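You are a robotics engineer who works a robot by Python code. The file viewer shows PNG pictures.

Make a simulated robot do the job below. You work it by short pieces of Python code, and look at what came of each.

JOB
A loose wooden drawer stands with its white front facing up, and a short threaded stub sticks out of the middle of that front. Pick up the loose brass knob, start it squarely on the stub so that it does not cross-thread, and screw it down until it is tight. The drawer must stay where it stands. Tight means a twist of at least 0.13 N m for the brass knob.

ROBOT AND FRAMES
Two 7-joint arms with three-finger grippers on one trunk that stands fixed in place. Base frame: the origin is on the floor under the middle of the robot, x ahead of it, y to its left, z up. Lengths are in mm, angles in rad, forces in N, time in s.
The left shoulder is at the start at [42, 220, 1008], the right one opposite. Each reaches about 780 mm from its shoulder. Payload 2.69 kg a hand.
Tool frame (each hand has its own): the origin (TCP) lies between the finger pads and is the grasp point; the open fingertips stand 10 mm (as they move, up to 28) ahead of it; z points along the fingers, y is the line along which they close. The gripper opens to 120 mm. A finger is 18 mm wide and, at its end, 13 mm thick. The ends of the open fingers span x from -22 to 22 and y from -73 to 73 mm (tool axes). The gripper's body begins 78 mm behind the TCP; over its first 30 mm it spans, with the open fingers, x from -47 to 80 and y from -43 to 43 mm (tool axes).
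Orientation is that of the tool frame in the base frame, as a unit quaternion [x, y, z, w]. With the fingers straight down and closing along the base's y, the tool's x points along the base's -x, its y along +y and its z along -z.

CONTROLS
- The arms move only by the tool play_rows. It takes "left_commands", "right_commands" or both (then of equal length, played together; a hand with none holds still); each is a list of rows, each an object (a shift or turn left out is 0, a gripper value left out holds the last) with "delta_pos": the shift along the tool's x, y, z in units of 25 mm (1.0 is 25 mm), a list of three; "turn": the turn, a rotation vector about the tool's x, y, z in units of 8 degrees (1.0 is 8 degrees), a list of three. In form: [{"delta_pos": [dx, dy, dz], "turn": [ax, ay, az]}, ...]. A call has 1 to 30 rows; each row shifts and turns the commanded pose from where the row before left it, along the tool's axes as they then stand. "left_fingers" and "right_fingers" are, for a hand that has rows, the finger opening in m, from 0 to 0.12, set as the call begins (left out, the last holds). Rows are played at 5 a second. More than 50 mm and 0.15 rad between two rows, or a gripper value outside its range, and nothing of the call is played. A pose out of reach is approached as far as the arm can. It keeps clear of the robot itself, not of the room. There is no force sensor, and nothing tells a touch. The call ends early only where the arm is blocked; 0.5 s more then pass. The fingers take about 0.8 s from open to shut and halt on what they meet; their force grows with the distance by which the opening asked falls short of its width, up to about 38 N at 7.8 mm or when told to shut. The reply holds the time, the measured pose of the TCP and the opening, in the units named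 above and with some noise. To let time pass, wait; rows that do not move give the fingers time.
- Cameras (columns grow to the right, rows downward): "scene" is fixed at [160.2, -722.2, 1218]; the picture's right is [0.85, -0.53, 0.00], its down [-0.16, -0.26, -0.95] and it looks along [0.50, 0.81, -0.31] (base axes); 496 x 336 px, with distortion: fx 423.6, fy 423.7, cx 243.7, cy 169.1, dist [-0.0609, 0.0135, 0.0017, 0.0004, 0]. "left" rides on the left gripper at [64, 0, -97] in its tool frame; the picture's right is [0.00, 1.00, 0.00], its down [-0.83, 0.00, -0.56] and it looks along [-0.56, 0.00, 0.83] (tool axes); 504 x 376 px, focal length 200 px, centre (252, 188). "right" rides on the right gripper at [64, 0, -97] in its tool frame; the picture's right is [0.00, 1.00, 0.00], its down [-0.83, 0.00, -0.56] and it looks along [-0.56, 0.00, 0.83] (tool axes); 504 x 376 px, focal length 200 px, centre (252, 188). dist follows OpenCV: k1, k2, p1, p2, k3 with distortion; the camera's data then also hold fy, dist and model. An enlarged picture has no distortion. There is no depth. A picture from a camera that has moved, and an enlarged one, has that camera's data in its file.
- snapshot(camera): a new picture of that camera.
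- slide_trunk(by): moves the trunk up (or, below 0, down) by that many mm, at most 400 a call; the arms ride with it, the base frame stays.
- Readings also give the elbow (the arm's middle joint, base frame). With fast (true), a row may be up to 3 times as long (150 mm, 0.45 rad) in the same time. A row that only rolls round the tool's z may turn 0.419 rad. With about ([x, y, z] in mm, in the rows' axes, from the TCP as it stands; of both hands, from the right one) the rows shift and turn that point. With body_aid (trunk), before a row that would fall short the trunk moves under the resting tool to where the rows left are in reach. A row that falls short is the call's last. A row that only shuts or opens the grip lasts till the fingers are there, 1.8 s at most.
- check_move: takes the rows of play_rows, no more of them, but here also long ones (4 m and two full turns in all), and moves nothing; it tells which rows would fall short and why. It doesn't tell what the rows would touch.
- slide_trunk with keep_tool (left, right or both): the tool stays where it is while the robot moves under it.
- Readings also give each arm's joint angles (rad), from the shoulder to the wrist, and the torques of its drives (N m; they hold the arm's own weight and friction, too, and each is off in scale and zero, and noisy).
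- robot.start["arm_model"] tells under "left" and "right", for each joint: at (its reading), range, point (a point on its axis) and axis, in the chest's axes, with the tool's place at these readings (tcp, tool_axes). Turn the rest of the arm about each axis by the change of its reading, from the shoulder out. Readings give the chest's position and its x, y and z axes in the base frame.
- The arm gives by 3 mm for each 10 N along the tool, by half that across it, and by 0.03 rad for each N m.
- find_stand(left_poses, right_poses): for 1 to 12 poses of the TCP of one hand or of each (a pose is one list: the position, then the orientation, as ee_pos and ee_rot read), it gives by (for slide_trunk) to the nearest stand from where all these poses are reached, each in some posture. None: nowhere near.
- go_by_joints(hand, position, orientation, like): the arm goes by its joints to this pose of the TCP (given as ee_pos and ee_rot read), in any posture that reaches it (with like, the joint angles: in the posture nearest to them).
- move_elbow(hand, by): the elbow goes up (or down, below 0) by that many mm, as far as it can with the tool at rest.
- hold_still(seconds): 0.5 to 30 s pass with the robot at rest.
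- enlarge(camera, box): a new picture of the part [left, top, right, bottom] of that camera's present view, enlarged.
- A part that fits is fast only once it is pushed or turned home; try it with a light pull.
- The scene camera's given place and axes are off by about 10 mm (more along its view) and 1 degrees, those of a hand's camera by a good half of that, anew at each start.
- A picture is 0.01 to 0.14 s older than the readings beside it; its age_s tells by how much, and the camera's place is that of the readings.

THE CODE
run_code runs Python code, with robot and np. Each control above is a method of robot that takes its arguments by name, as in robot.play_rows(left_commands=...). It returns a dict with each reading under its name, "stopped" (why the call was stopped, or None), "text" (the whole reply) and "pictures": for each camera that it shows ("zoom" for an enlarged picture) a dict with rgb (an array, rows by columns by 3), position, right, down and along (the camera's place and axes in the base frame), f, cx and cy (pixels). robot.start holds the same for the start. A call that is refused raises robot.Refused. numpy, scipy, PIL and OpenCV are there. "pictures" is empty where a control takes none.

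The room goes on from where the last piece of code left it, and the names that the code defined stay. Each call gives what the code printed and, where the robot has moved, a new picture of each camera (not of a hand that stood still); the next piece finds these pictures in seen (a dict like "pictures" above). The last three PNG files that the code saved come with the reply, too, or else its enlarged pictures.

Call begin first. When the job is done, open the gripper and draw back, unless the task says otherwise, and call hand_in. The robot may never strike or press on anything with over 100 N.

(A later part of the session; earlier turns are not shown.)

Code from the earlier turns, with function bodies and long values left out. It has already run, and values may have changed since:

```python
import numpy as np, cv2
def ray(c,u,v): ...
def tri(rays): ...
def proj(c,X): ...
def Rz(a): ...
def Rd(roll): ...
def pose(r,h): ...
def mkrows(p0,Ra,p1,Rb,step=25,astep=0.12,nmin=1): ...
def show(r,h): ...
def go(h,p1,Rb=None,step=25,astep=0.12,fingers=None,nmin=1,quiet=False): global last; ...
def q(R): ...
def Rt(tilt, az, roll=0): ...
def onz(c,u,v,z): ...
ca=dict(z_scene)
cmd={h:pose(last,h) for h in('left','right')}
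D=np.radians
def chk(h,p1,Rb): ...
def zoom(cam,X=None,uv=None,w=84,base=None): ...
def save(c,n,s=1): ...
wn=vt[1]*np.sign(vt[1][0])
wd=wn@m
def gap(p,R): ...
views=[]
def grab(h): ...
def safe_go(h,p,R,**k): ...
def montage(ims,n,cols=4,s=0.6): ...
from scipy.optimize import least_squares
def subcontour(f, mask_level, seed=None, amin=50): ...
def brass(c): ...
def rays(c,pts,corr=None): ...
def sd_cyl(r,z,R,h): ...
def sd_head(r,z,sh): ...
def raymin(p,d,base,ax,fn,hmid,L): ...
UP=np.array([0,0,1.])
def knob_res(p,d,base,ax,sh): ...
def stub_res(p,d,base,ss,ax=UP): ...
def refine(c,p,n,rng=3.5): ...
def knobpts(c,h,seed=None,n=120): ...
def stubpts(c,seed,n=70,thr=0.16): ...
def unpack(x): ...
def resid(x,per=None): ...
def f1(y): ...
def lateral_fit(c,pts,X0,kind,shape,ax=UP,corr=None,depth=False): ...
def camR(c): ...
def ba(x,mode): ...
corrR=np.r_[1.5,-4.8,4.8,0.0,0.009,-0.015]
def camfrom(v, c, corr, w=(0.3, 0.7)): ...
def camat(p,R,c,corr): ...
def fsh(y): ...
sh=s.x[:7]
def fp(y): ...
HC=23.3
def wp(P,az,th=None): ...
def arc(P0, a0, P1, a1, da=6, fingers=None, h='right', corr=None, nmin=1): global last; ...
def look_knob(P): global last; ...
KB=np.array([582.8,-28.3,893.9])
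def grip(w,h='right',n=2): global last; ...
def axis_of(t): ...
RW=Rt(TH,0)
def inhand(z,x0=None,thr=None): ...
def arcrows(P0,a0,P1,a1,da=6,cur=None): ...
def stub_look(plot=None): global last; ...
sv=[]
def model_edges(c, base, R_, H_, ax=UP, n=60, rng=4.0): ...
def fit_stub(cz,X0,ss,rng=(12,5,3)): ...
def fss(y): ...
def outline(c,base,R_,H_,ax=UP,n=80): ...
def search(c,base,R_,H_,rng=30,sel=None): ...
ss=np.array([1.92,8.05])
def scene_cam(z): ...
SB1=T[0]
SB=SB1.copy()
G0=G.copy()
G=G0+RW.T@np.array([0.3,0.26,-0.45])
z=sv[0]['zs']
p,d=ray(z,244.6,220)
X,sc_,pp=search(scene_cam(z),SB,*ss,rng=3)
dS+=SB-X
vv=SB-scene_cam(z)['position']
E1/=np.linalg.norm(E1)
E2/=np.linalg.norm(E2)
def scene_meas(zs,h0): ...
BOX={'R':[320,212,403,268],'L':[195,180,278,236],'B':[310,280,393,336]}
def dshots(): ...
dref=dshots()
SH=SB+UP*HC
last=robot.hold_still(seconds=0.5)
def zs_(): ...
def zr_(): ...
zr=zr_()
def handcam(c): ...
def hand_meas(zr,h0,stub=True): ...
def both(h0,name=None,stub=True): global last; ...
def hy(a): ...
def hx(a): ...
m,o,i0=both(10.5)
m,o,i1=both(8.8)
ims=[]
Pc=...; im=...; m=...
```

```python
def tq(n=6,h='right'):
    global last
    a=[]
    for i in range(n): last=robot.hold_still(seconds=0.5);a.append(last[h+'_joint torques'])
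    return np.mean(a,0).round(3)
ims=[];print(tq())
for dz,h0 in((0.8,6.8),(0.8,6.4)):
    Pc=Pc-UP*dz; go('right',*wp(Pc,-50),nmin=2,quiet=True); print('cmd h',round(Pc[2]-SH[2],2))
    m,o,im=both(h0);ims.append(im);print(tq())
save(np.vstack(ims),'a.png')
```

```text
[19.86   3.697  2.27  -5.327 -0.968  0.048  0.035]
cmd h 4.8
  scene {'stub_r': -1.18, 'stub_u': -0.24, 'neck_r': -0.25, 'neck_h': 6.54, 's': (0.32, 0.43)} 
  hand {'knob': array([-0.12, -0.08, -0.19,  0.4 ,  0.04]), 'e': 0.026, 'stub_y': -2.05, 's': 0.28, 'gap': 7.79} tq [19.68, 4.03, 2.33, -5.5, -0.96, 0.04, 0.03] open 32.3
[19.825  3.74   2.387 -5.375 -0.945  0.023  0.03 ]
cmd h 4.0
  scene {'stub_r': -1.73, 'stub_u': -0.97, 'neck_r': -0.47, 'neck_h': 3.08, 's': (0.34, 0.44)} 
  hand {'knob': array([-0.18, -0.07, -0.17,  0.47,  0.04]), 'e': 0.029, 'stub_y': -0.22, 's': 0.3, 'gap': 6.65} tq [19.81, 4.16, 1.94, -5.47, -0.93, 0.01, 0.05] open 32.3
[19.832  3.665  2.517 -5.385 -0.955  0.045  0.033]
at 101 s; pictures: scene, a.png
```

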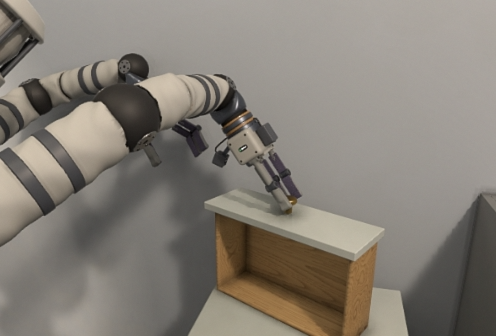

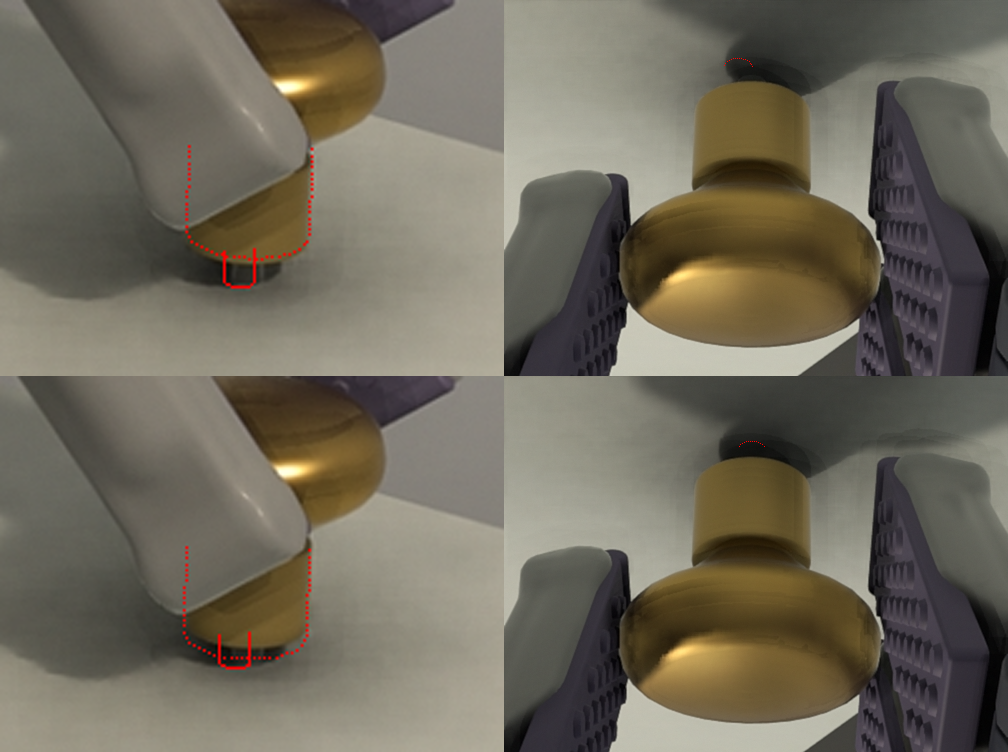

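```python
def neck_scene(zs,h0):
    cs_=scene_cam(zs);im=zs['rgb'].astype(np.float32)
    b=np.clip(im[...,0]-im[...,2]-0.12*im[...,0],0,30)
    c2=dict(cs_);c2['rgb']=np.repeat((-3*b)[...,None],3,-1)
    Xn,s2,pn=search(c2,SB+UP*h0,7.84,11.9,rng=9,sel=lambda p,nr:(nr[:,1]>0.15)|((nr[:,1]>-0.3)&(p[:,1]>p[:,1].max()-22)))
    im=zs['rgb'].copy()
    for x,y in pn[::2]: im[int(y),int(x)]=(255,0,0)
    return dict(neck_r=round(float((Xn-SB)@E1),2),neck_h=round(float((Xn-SB)@E2/E2[2]),2),s=round(float(s2),2)),im
print([neck_scene(v['zs'],20)[0]['neck_h'] for v in sv])
def both(h0,n=4):
    t=tq(n)
    m,i1=neck_scene(zs_(),h0);o,i2=hand_meas(zr_(),h0,False)
    print('  scene',m,'hand',o['knob'],'tq',t,'open',last['right_opening'])
    return m,o,np.hstack([cv2.resize(i1[120:270,145:346],(504,376),interpolation=cv2.INTER_CUBIC),i2])
m,o,im=both(4.8);ims=[im]
for dz,h0 in((0.7,4.2),(0.7,3.8)):
    Pc=Pc-UP*dz; go('right',*wp(Pc,-50),nmin=2,quiet=True); print('cmd h',round(Pc[2]-SH[2],2))
    m,o,im=both(h0);ims.append(im)
save(np.vstack(ims),'a.png')
```

```text
[20.87, 20.84, 21.21, 21.58, 20.78, 19.84, 21.47, 21.12, 21.19, 20.82]
  scene {'neck_r': -0.21, 'neck_h': 4.26, 's': 0.94} hand [-0.17 -0.08 -0.18  0.49  0.04] tq [19.86   3.695  2.308 -5.435 -0.965  0.038  0.06 ] open 32.3
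cmd h 3.3
  scene {'neck_r': -0.22, 'neck_h': 4.22, 's': 0.95} hand [-0.16 -0.08 -0.18  0.51  0.03] tq [19.952  3.662  2.4   -5.362 -0.945  0.038  0.045] open 32.3
cmd h 2.6
  scene {'neck_r': -0.01, 'neck_h': 3.2, 's': 0.94} hand [-0.16 -0.09 -0.19  0.18  0.03] tq [ 1.9888e+01  3.6350e+00  2.4400e+00 -5.4350e+00 -9.5000e-01  5.0000e-03
  5.0000e-02] open 32.3
at 108 s; pictures: scene, a.png
```

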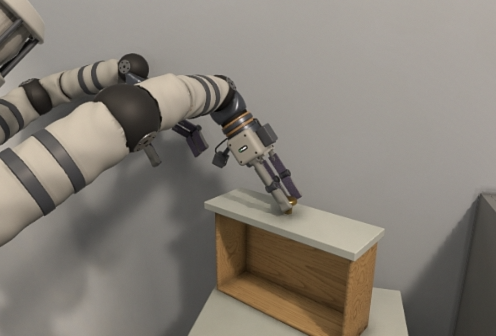

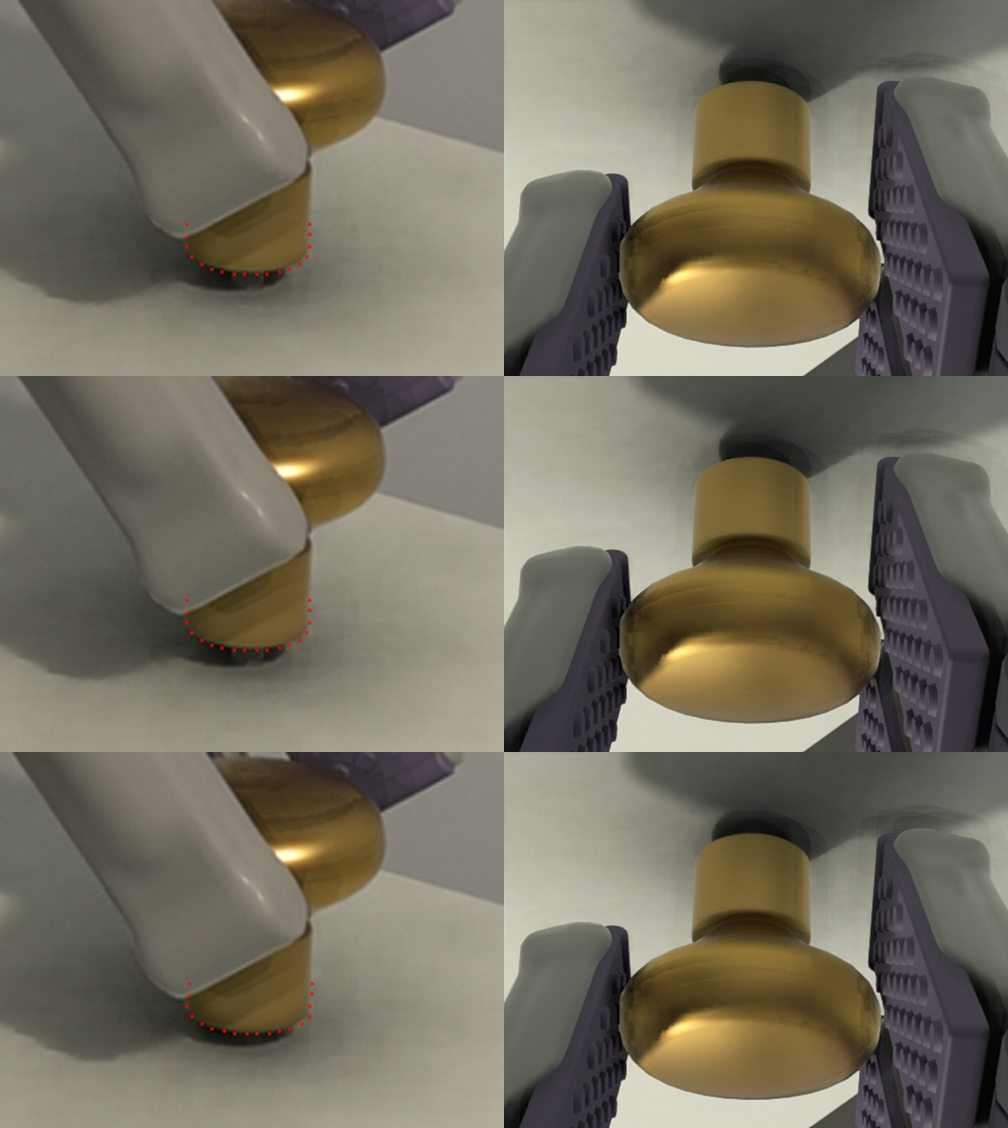

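```python
np.set_printoptions(suppress=True,linewidth=170)
ims=[]
for dz,h0 in((0.5,2.8),(0.5,2.4),(0.5,2.2)):
    Pc=Pc-UP*dz; go('right',*wp(Pc,-50),nmin=2,quiet=True); print('cmd h',round(Pc[2]-SH[2],2))
    m,o,im=both(h0);ims.append(im)
save(np.vstack(ims),'a.png')
```

```text
cmd h 2.1
  scene {'neck_r': -0.07, 'neck_h': 2.13, 's': 0.92} hand [-0.15 -0.06 -0.2   0.12  0.18] tq [20.172  4.565  2.15  -5.432 -1.095 -0.028  0.07 ] open 32.3
cmd h 1.6
  scene {'neck_r': -0.12, 'neck_h': 2.15, 's': 0.93} hand [-0.14 -0.07 -0.21  0.09  0.18] tq [20.12   4.248  2.18  -5.548 -1.125 -0.028  0.062] open 32.3
cmd h 1.1
  scene {'neck_r': -0.09, 'neck_h': 2.13, 's': 0.93} hand [-0.13 -0.07 -0.21  0.08  0.22] tq [19.992  4.128  1.995 -5.54  -1.128 -0.045  0.058] open 32.3
at 116 s; pictures: scene, a.png
```

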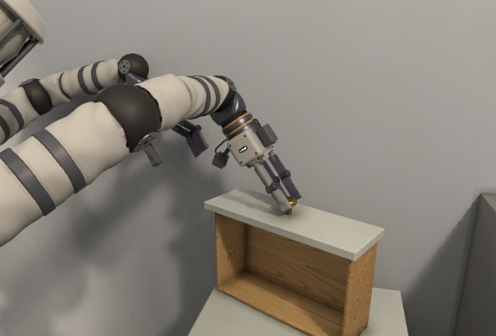

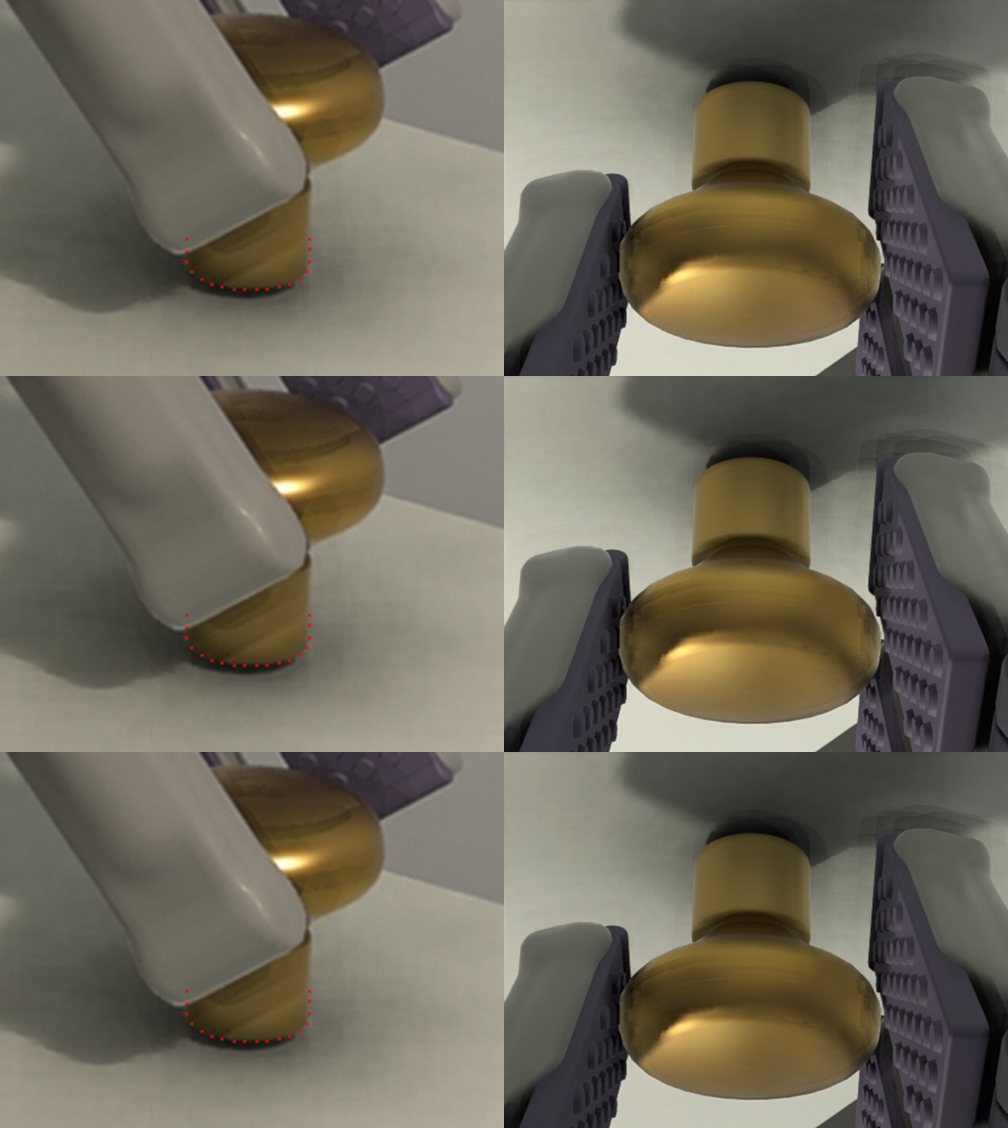

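```python
ims=[]
for dz,h0 in((0.6,2),(0.6,2)):
    Pc=Pc-UP*dz; go('right',*wp(Pc,-50),nmin=2,quiet=True); print('cmd h',round(Pc[2]-SH[2],2))
    m,o,im=both(h0);ims.append(im)
save(np.vstack(ims),'a.png')
```

```text
cmd h 0.5
  scene {'neck_r': -0.1, 'neck_h': 2.1, 's': 0.93} hand [-0.14 -0.08 -0.2   0.14  0.12] tq [18.07   3.402  2.102 -4.56  -0.52  -0.048  0.08 ] open 32.3
cmd h -0.1
  scene {'neck_r': -0.1, 'neck_h': 2.1, 's': 0.93} hand [-0.16 -0.07 -0.19  0.19  0.14] tq [17.972  3.628  2.173 -4.652 -0.472 -0.06   0.085] open 32.3
at 121 s; pictures: scene, a.png
```

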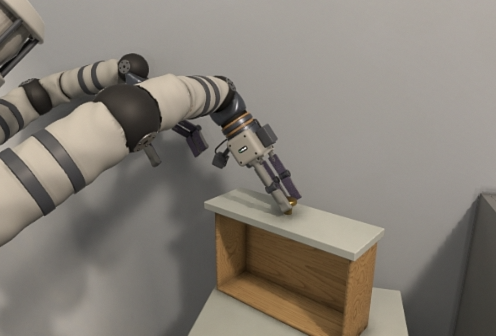

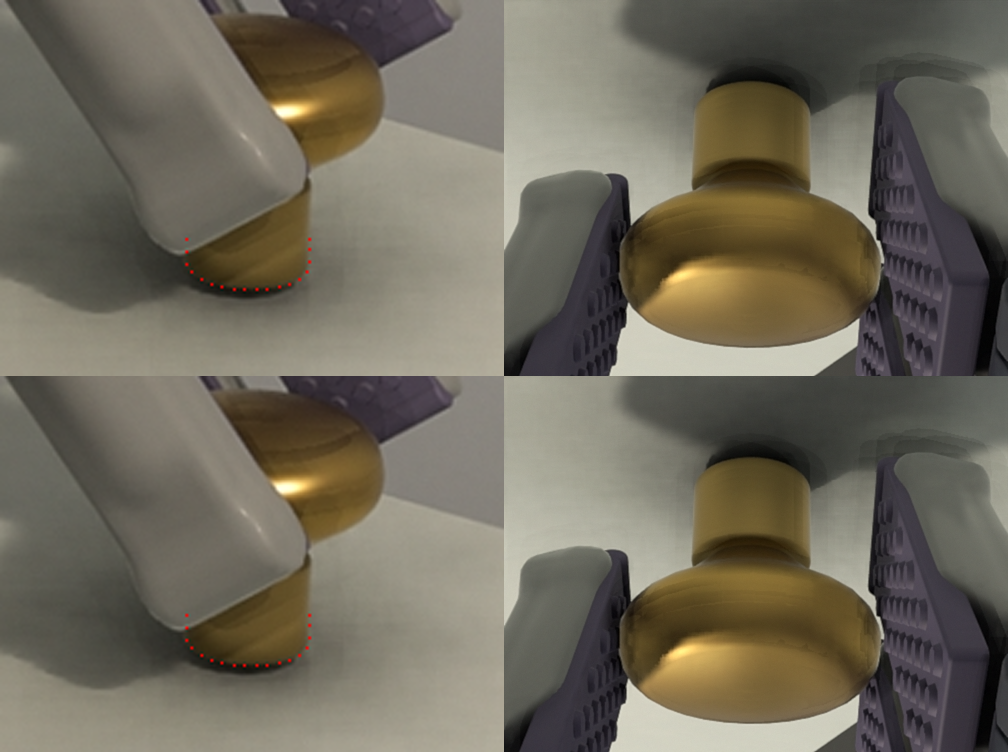

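```python
ROI={'R':(170,60,420,335),'L':(40,110,140,215),'B':(200,150,370,330)}
def feat(im):
    g=cv2.GaussianBlur(np.log(im.astype(np.float32).mean(2)+10),(0,0),1.0);return g-cv2.GaussianBlur(g,(0,0),4)
def dshift(ds=None):
    ds=ds or dshots();o={}
    for k,(l,t,r,b) in ROI.items():
        A=feat(dref[k])[t:b,l:r];B=cv2.copyMakeBorder(feat(ds[k]),35,35,35,35,cv2.BORDER_CONSTANT,value=0)[t:min(b,dref[k].shape[0])+70,l:r+70]
        m=cv2.matchTemplate(B,A,cv2.TM_CCOEFF_NORMED);y,x=np.unravel_index(m.argmax(),m.shape)
        sub=lambda a,b_,c:0.5*(a-c)/(a-2*b_+c)
        dx=x-35+(sub(m[y,x-1],m[y,x],m[y,x+1]) if 0<x<m.shape[1]-1 else 0);dy=y-35+(sub(m[y-1,x],m[y,x],m[y+1,x]) if 0<y<m.shape[0]-1 else 0)
        o[k]=(round(float(dx*0.31),2),round(float(dy*0.31),2),round(float(m.max()),2))
    return o
print(dshift())
def PH(h): return np.array([AX[0],AX[1],SH[2]+h])
print('Pc-SB',Pc-SH)
AX=SB[:2].copy()
a=-50;ims=[];Pp=Pc.copy()
for a1 in(-20,15,45,72):
    Pn=PH(0.6);arc(Pp,a,Pn,a1,da=3.5);a=a1;Pp=Pn;print('az',a)
    m,o,im=both(2,n=3);ims.append(im);print('  ',dshift())
save(np.vstack(ims[1:]),'a.png')
```

```text
{'R': (-0.3, -0.18, 0.98), 'L': (-0.24, -0.06, 0.97), 'B': (-0.3, -0.2, 0.99)}
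Pc-SB [ 0.53623111  0.44995133 -0.1       ]
az -20
  scene {'neck_r': -1.36, 'neck_h': 1.54, 's': 0.85} hand [-1.57  0.07  0.86 -0.    0.11] tq [18.54   2.017  4.68  -5.003 -0.943  0.383 -0.083] open 32.3
   {'R': (-0.59, -0.27, 0.82), 'L': (-2.4, 1.0, 0.89), 'B': (-0.6, -0.69, 0.71)}
az 15
  scene {'neck_r': -1.69, 'neck_h': 0.9, 's': 0.99} hand [-2.27  0.05  0.98  0.19  0.02] tq [18.18   0.28   6.04  -4.12  -0.633  0.79  -0.08 ] open 32.8
   {'R': (10.36, -10.85, 0.2), 'L': (-10.85, 9.92, 0.46), 'B': (-2.49, -9.06, 0.18)}
az 45
  scene {'neck_r': -1.07, 'neck_h': 1.49, 's': 0.99} hand [-1.99  0.05  0.9   0.54 -0.08] tq [18.65  -0.75   6.607 -2.47   0.34   0.873  0.043] open 32.4
   {'R': (-7.68, -3.95, 0.09), 'L': (-1.6, 3.96, 0.25), 'B': (-6.28, -10.85, 0.11)}
az 72
  scene {'neck_r': -0.42, 'neck_h': 1.14, 's': 0.99} hand [-2.07  0.07  0.9   0.58 -0.17] tq [20.807  0.357  4.847 -1.727  0.683  0.563  0.03 ] open 32.4
   {'R': (-7.8, -3.86, 0.09), 'L': (-10.85, -9.7, 0.1), 'B': (-6.41, -10.85, 0.1)}
at 136 s; pictures: scene, right, a.png
```

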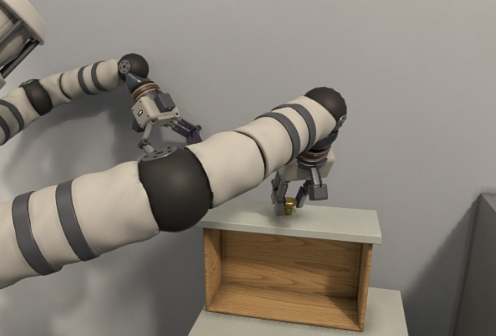

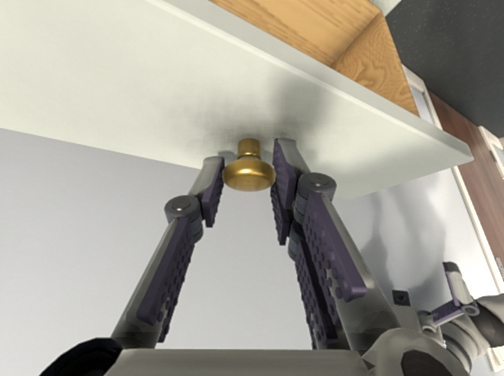

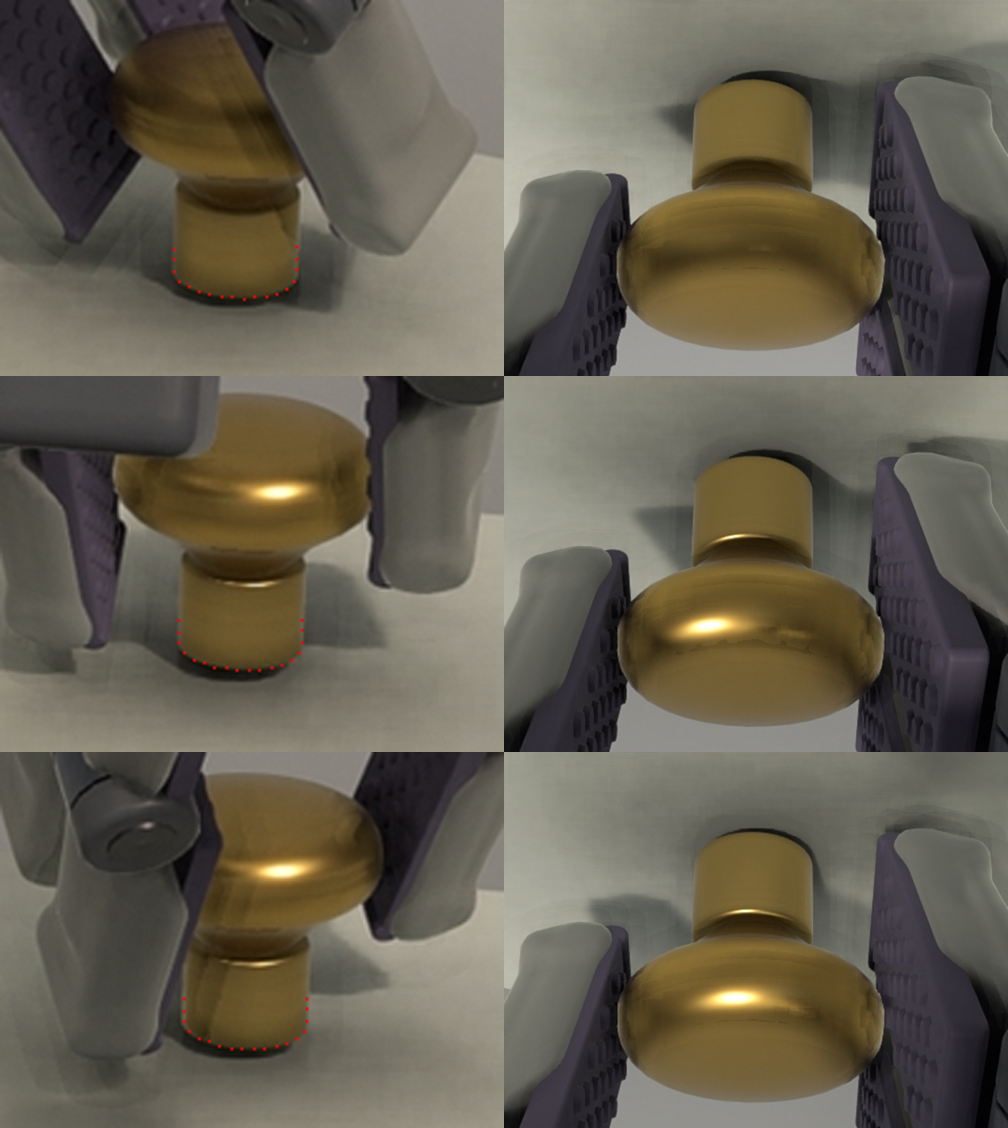

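```python
zA=robot.enlarge(camera='scene',box=[180,180,412,336])['pictures']['zoom'];save(zA,'a.png',2)
print({k:zA[k] for k in('f','cx','cy')})
cl=robot.snapshot(camera='left')['pictures']['left'];save(cl,'b.png',2)
cr=robot.snapshot(camera='right')['pictures']['right'];save(cr,'c.png',2)
print(last['text'])
```

```text
{'f': 883.6, 'cx': 136.5, 'cy': -22.8}
clock: 135.6
left_ee_pos: [492.5, 94.2, 979.8]
left_ee_rot: [0.527, 0.783, -0.194, 0.266]
left_opening: 120.0
left_joint angles: [2.423, 0.771, 1.513, 1.606, -1.014, -1.169, -0.347]
left_joint torques: [12.64, -1.95, 7.53, -1.88, 0.32, 0.81, -0.09]
left_elbow: [254.1, 404.9, 1084.2]
right_ee_pos: [611.0, -140.2, 937.3]
right_ee_rot: [-0.559, 0.772, 0.174, 0.245]
right_opening: 32.4
right_joint angles: [2.281, 0.44, 1.44, 0.766, -0.902, -1.374, -0.932]
right_joint torques: [20.7, 0.32, 4.86, -1.59, 0.72, 0.55, 0.04]
right_elbow: [313.6, -318.8, 1063.6]
trunk travel left (down, up): [-361.0, 76.0]
chest position: [28.7, 0.4, 997.4]
chest axes: [[0.9105, 0.0, -0.4136], [0.0, 1.0, 0.0], [0.4136, 0.0, 0.9105]]
at 136 s; pictures: a.png, b.png, c.png
```

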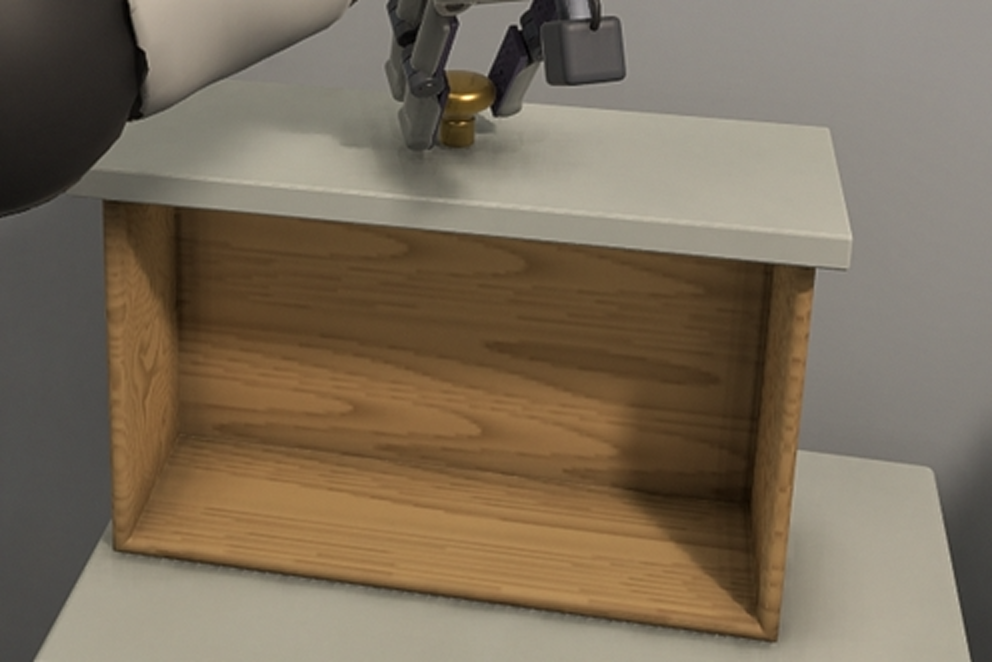

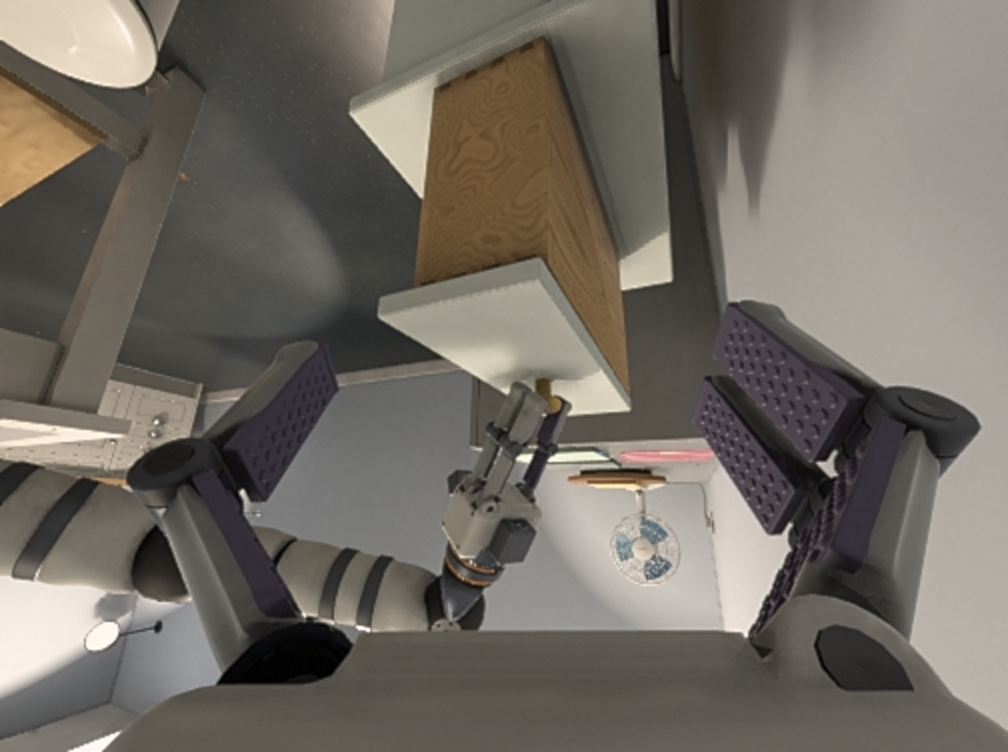

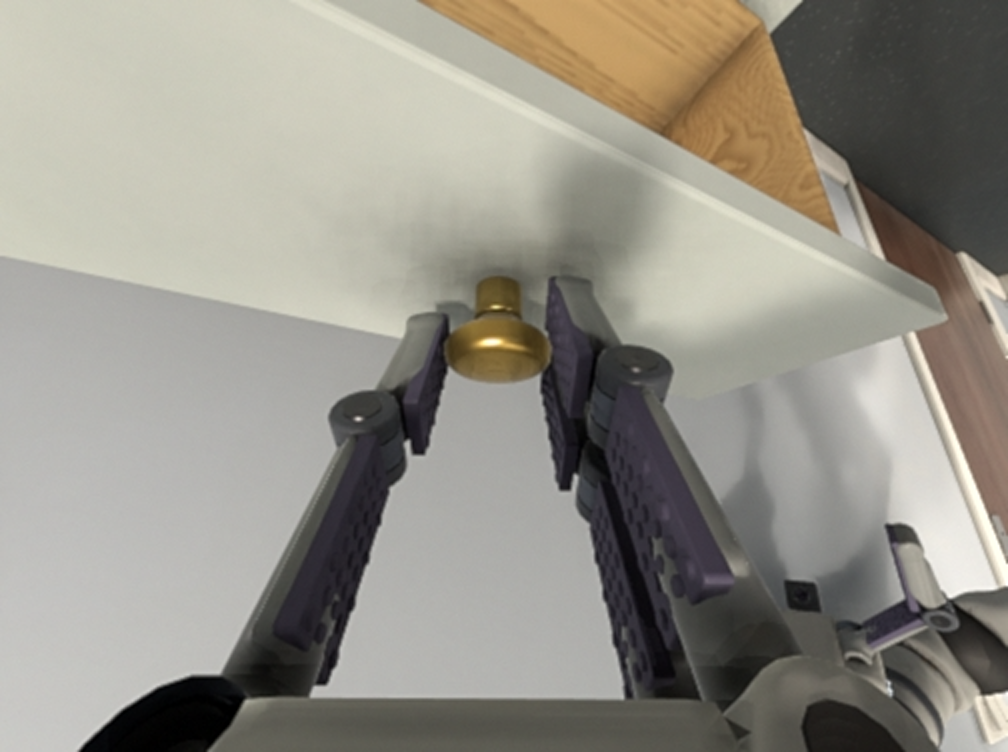

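```python
cc=camat(*cmd['right'],cr,corrR)
f=lambda u,v:onz(cc,u/2,v/2,893.7)
n0,n1=f(320,2),f(946,317);f0,f1=f(0,257),f(697,398)
ang=lambda d:np.degrees(np.arctan2(d[1],d[0]))
print(n0.round(1),n1.round(1),f0.round(1),f1.round(1),ang(n0-n1),ang(f0-f1),np.linalg.norm(n1-f1))
csA=scene_cam(zA);a0=onz(csA,851/2,238/2,893.7);a1=onz(csA,110/2,170/2,893.7);print(ang(a0-a1))
cs0=scene_cam(ca);print('orig by scene',ang(onz(cs0,395,210,893.7)-onz(cs0,23,83,893.7)))
for uv in((378,314),(538,276),(630,410)): print(onz(cl,uv[0]/2,uv[1]/2,893.7).round(1))
```

```text
[ 618.4 -213.9  893.7] [459.7 -64.8 893.7] [ 758.4 -189.8  893.7] [536.1  16.1 893.7] -43.20566300901221 -42.80789775362125 111.3184123163383
-43.79488015046165
orig by scene -71.2811121359666
[461.3 -59.8 893.7]
[539.1  24.4 893.7]
[ 787.2 -214.1  893.7]
at 136 s; pictures: none, as the robot has not moved
```

```python
for v in sv: print(v['a'],v['tq'])
print(tq(8))
TL=D(40);UL=126;ZL=882
def lp(az,u=UL,z=ZL,back=0,ax=None,side=0):
    R=Rt(TL,D(az));ax=AX if ax is None else ax
    p=np.r_[ax,z]-hx(az)*u+hy(az)*side-R[:,2]*back
    return p,R
for az,back in((-43,70),(-43,0),(-57,0),(-71,0),(-71,70)):
    p,R=lp(az,back=back);print(az,back,p.round(0),round(gap(p,R)),robot.find_stand(left_poses=[list(p)+q(R)])['text'])
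print(chk('left',*lp(-43,back=75)))
```

```text
9 [18.14, -0.48, 6.11, -4.23, -0.54, 0.69, 0.12]
45 [19.69, -0.22, 6.28, -2.35, 0.2, 0.92, 0.12]
75 [21.09, 0.68, 3.78, -0.88, 0.87, 0.52, 0.05]
60 [19.76, -0.89, 6.21, -1.66, 0.58, 0.82, 0.02]
45 [19.11, -0.9, 6.45, -2.67, 0.24, 0.94, 0.07]
25 [18.01, 0.29, 6.4, -3.78, -0.2, 0.89, 0.02]
9 [17.73, 1.05, 6.0, -4.24, -0.56, 0.76, 0.03]
-10 [18.69, 1.78, 5.18, -4.56, -0.85, 0.45, 0.11]
-30 [18.99, 3.83, 3.98, -4.98, -0.88, 0.19, 0.06]
-50 [19.92, 4.45, 2.2, -5.13, -1.01, 0.08, 0.03]
[20.713  0.259  4.93  -1.676  0.702  0.591  0.041]
-43 70 [491. -13. 936.] 227 by: 0.0
-43 0 [524. -44. 882.] 225 by: 0.0
-57 0 [547. -24. 882.] 160 by: 0.0
-71 0 [575. -11. 882.] 99 by: 0.0
-71 70 [560.  32. 936.] 79 by: 0.0
every row is in reach
at 140 s; pictures: scene
```

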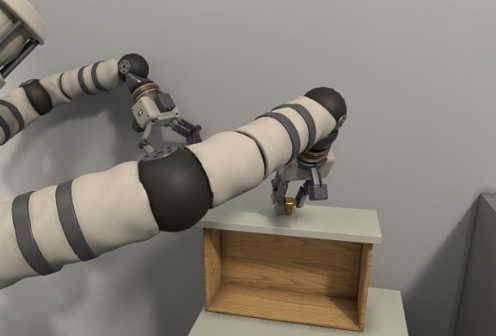

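```python
def egap(): return round(float(wd-wn@np.array(last['left_elbow'])[:2]))
p,R=lp(-43.2,back=75)
safe_go('left',(cmd['left'][0]+p)/2+UP*15,Rt(TL,D(-55)),step=15,astep=0.08);print(egap())
safe_go('left',p,R,step=15,astep=0.08);print(egap())
last=robot.hold_still(seconds=0.5)
cl=robot.snapshot(camera='left')['pictures']['left'];save(cl,'a.png',2)
```

```text
left t 141.0 pos [491.8  42.  974.3] z [ 0.37  -0.527 -0.765] roll 54.5 open 120.0 q [2.517, 0.682, 1.417, 1.777, -1.241, -0.972, 0.155] tq [11.93, -0.83, 7.52, -2.48, -0.2, 1.02, -0.06] stopped None
108
left t 142.6 pos [489.   -9.9 940.9] z [ 0.465 -0.441 -0.768] roll 42.7 open 120.0 q [2.559, 0.496, 1.299, 1.848, -1.508, -0.869, 0.682] tq [11.91, 0.45, 7.15, -2.71, -0.46, 0.76, -0.1] stopped None
131
at 143 s; pictures: scene, left, a.png
```

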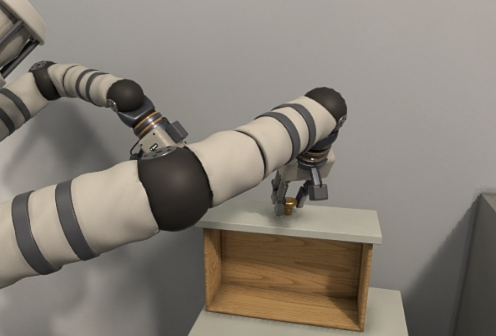

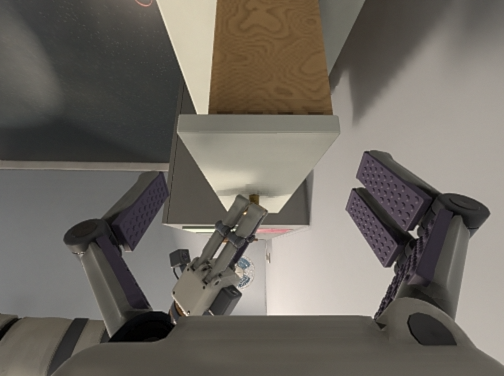

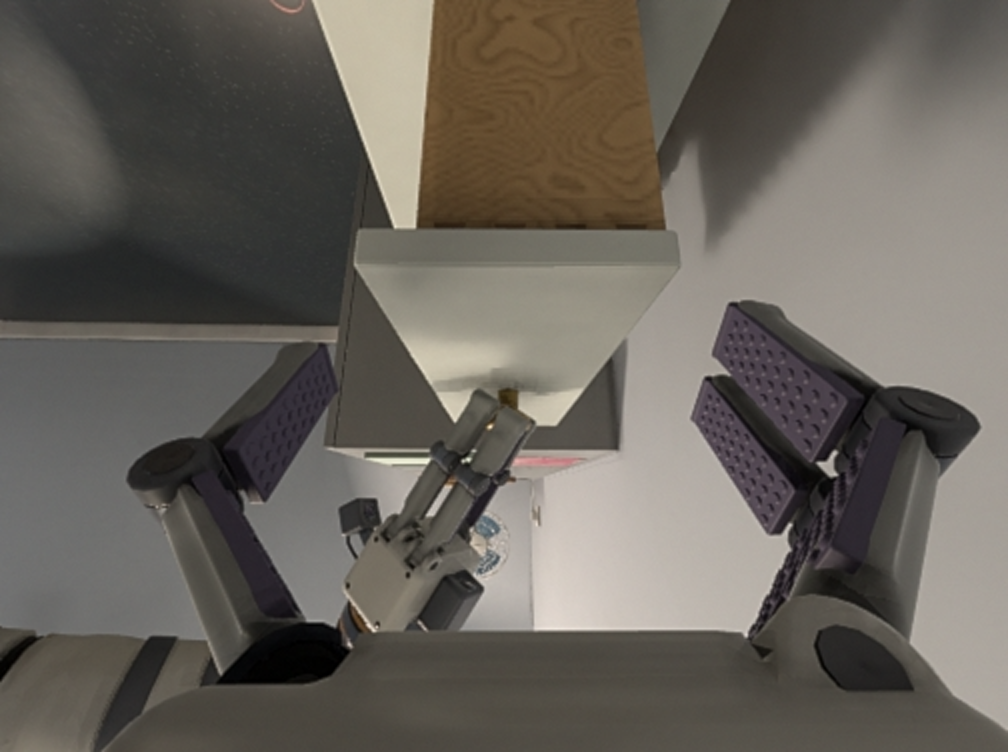

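```python
zl=robot.enlarge(camera='left',box=[150,90,390,269])['pictures']['zoom'];save(zl,'a.png',2.5);print(zl['f'],zl['cx'],zl['cy'])
```

```text
420.7 214.2 205.8
at 143 s; pictures: a.png
```

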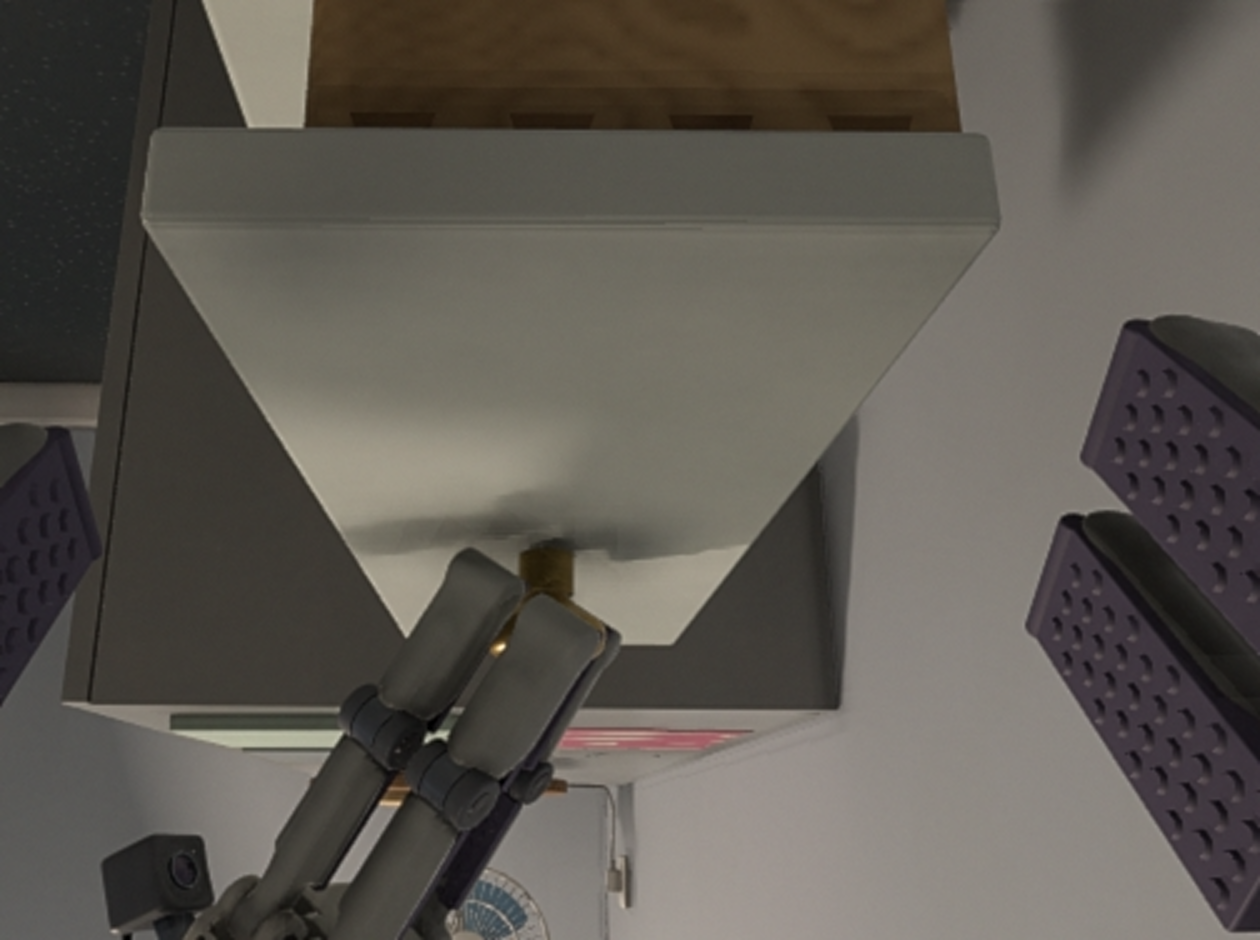

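```python
padL=[((68,431),(9,-60)),((101,556),(-9,-60)),((1125,325),(22,60)),((1082,458),(4,60)),((1061,519),(-4,60)),((1026,628),(-22,60))]
v1=views[1];kb1,_=lateral_fit(v1['knob'],v1['kp'],np.array([582.5,-28,893.7])+np.array([0,0,0]),'knob',sh)
p_,d_=rays(v1['knob'],v1['kp'].mean(0)[None]);kb1,e=lateral_fit(v1['knob'],v1['kp'],p_+d_[0]*np.linalg.norm(KB+UP*19-p_)-UP*19,'knob',sh);uvk=proj(v1['knob'],kb1);print(e)
pl,Rl=pose(last,'left');pl=(pl+cmd['left'][0])/2
def fl(y):
    corr=np.r_[y[:3],y[3:6]*.01];zt=y[6];cx_,cy_,az,w=y[7:11];out=[]
    ct=camat(np.zeros(3),np.eye(3),zl,corr)
    for uv,(x,yy) in padL: out.append((proj(ct,[x,yy,zt])-np.array(uv)/2.5)/1.5)
    cw=camat(pl,cmd['left'][1],zl,corr);C0=np.array([cx_,cy_,893.7])
    for uv,(a,b,h) in[((143,216),(-164.4,-w/2,-1)),((999,224),(-164.4,w/2,-1)),((675,644),(164.4,w/2,0)),((547,548),(0,0,2.1))]:
        out.append((proj(cw,C0+hx(az)*a+hy(az)*b+UP*h)-np.array(uv)/2.5)/1.0)
    c1=camfrom(v1,v1['knob'],corr);out.append((proj(c1,[582.5,-28,893.7])-uvk)/4)
    return np.r_[np.concatenate(out),y[:3]/5,y[3:6]/1.2,(zt-11)/1.5,(w-112.5)/1.5,(cx_-615.3)/1.5,(cy_+131)/1.5,(az+43.1)/0.7]
s=least_squares(fl,np.r_[np.zeros(6),10,616,-130,-43,112]);print(s.x.round(2),s.fun.round(1))
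corrL=np.r_[s.x[:3],s.x[3:6]*.01];DC=s.x[7:9];DAZ=s.x[9]
endc=np.r_[DC,893.7]-hx(DAZ)*126;print('end centre in tool',cmd['left'][1].T@(endc-pl))
```

```text
0.09330175778712922
[  -4.95   -3.62   -2.37    0.58   -0.14    0.15   11.38  614.08 -130.18  -43.74  114.39] [-0.3 -0.8  0.3 -0.8  0.4 -0.7 -0.5  1.4  0.2 -0.  -0.3  0.9  0.2  1.  -0.2 -1.1 -0.8 -0.8  0.6  1.3  0.2 -0.7 -1.  -0.7 -0.5  0.5 -0.1  0.1  0.3  1.3 -0.8  0.5 -0.9]
end centre in tool [-6.38055979 -0.53080199 66.02490475]
at 143 s; pictures: none, as the robot has not moved
```

```python
print(pose(last,'left')[0],cmd['left'][0].round(1))
DAZ=-43.4
p,R=lp(DAZ,back=30,ax=DC);safe_go('left',p,R,step=8,astep=0.08)
last=robot.hold_still(seconds=0.5);show(last,'left');print(p.round(1))
zl=robot.enlarge(camera='left',box=[120,90,400,299])['pictures']['zoom']
def overlay_left(zl,name,C0,az,w=114):
    cw=camat(*cmd['left'],zl,corrL);im=cv2.resize(zl['rgb'],None,fx=2.5,fy=2.5,interpolation=cv2.INTER_CUBIC)
    pts=[np.r_[C0,893.7]+hx(az)*a+hy(az)*b for a,b in((-164.4,-w/2),(-164.4,w/2),(164.4,w/2),(164.4,-w/2))]
    uv=np.array([proj(cw,x)*2.5 for x in pts]);cv2.polylines(im,[np.round(uv).astype(np.int32)],True,(255,0,0),1);save(im,name)
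overlay_left(zl,'a.png',DC,DAZ)
```

```text
[488.8 -10.  940.9] [489.  -10.5 939.5]
left t 144.6 pos [508.2 -28.7 905.3] z [ 0.466 -0.44  -0.768] roll 42.8 open 120.0 q [2.491, 0.412, 1.246, 1.775, -1.581, -0.798, 0.712] tq [12.88, 0.47, 7.27, -2.24, -0.47, 0.69, -0.02] stopped None
left t 145.1 pos [507.9 -28.6 905.5] z [ 0.466 -0.439 -0.768] roll 42.7 open 120.0 q [2.491, 0.412, 1.246, 1.777, -1.583, -0.796, 0.714] tq [13.04, 0.79, 7.18, -2.81, -0.43, 0.62, -0.08] stopped None
[508.5 -30.4 905. ]
at 145 s; pictures: scene, left, a.png
```

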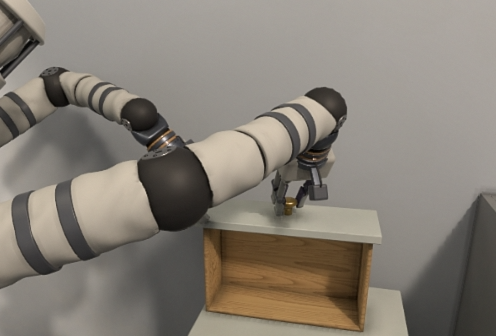

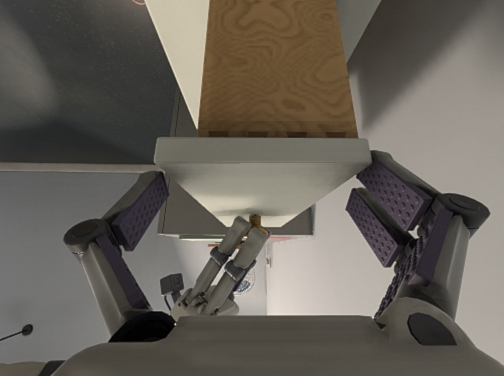

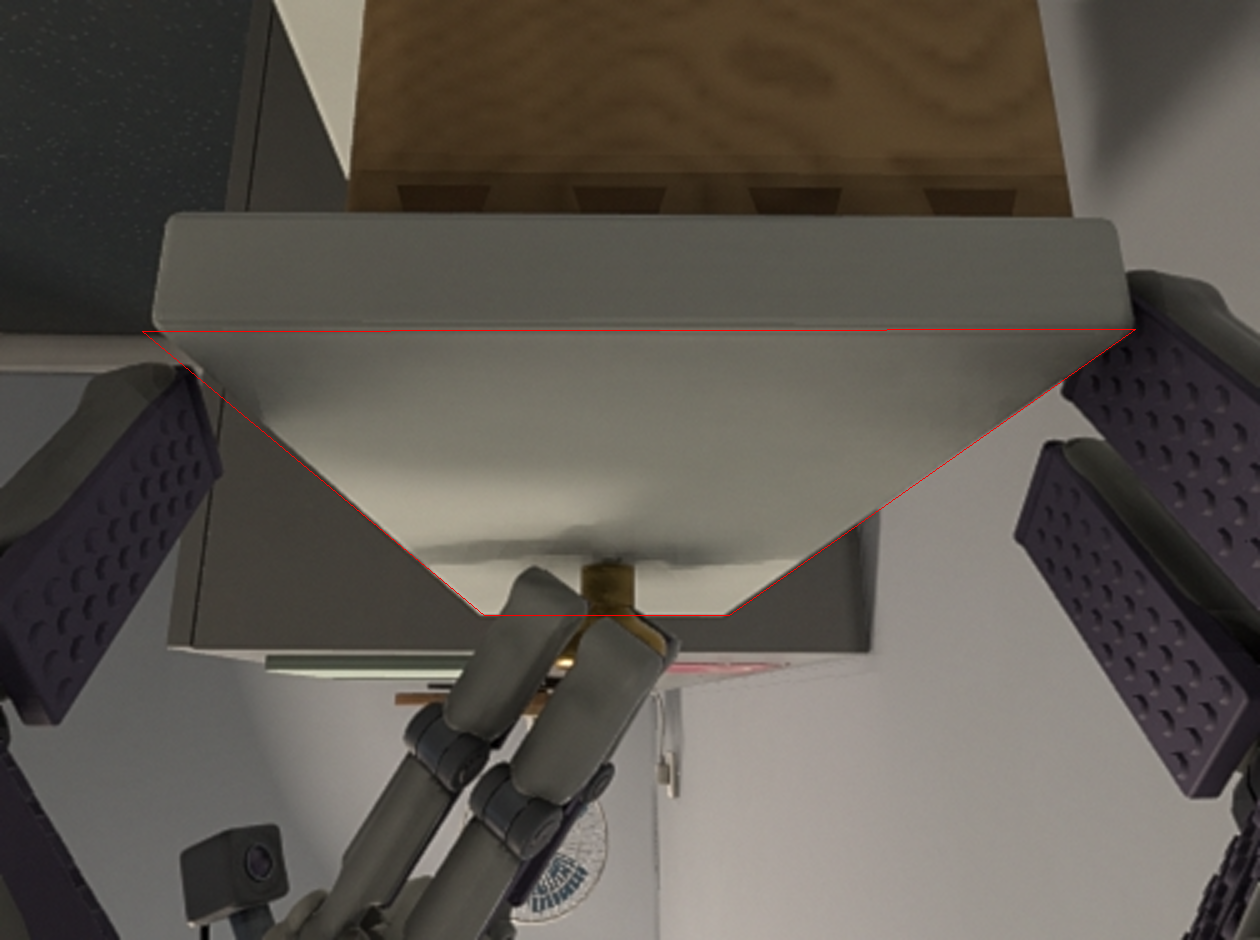

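```python
p,R=lp(DAZ-0.3,back=0,ax=DC,side=0.9);print(p-lp(DAZ,back=0,ax=DC)[0]);safe_go('left',p,R,step=4,astep=0.08)
last=robot.hold_still(seconds=0.5);show(last,'left');print(egap())
zl=robot.enlarge(camera='left',box=[90,90,430,343])['pictures']['zoom'];overlay_left(zl,'a.png',DC,DAZ,112.5)
zB=robot.enlarge(camera='scene',box=[180,180,412,336])['pictures']['zoom'];save(zB,'b.png',2)
```

```text
[1.07634233 1.12882787 0.        ]
left t 147.0 pos [523.6 -42.2 881.6] z [ 0.459 -0.444 -0.77 ] roll 43.2 open 120.0 q [2.407, 0.356, 1.243, 1.691, -1.625, -0.768, 0.691] tq [13.13, 0.16, 7.34, -2.76, -0.47, 0.75, -0.06] stopped None
left t 147.5 pos [523.6 -42.2 881.7] z [ 0.46  -0.447 -0.768] roll 43.3 open 120.0 q [2.407, 0.356, 1.243, 1.691, -1.627, -0.768, 0.693] tq [13.71, 0.63, 7.55, -2.44, -0.38, 0.62, -0.08] stopped None
134
at 148 s; pictures: scene, left, a.png, b.png
```

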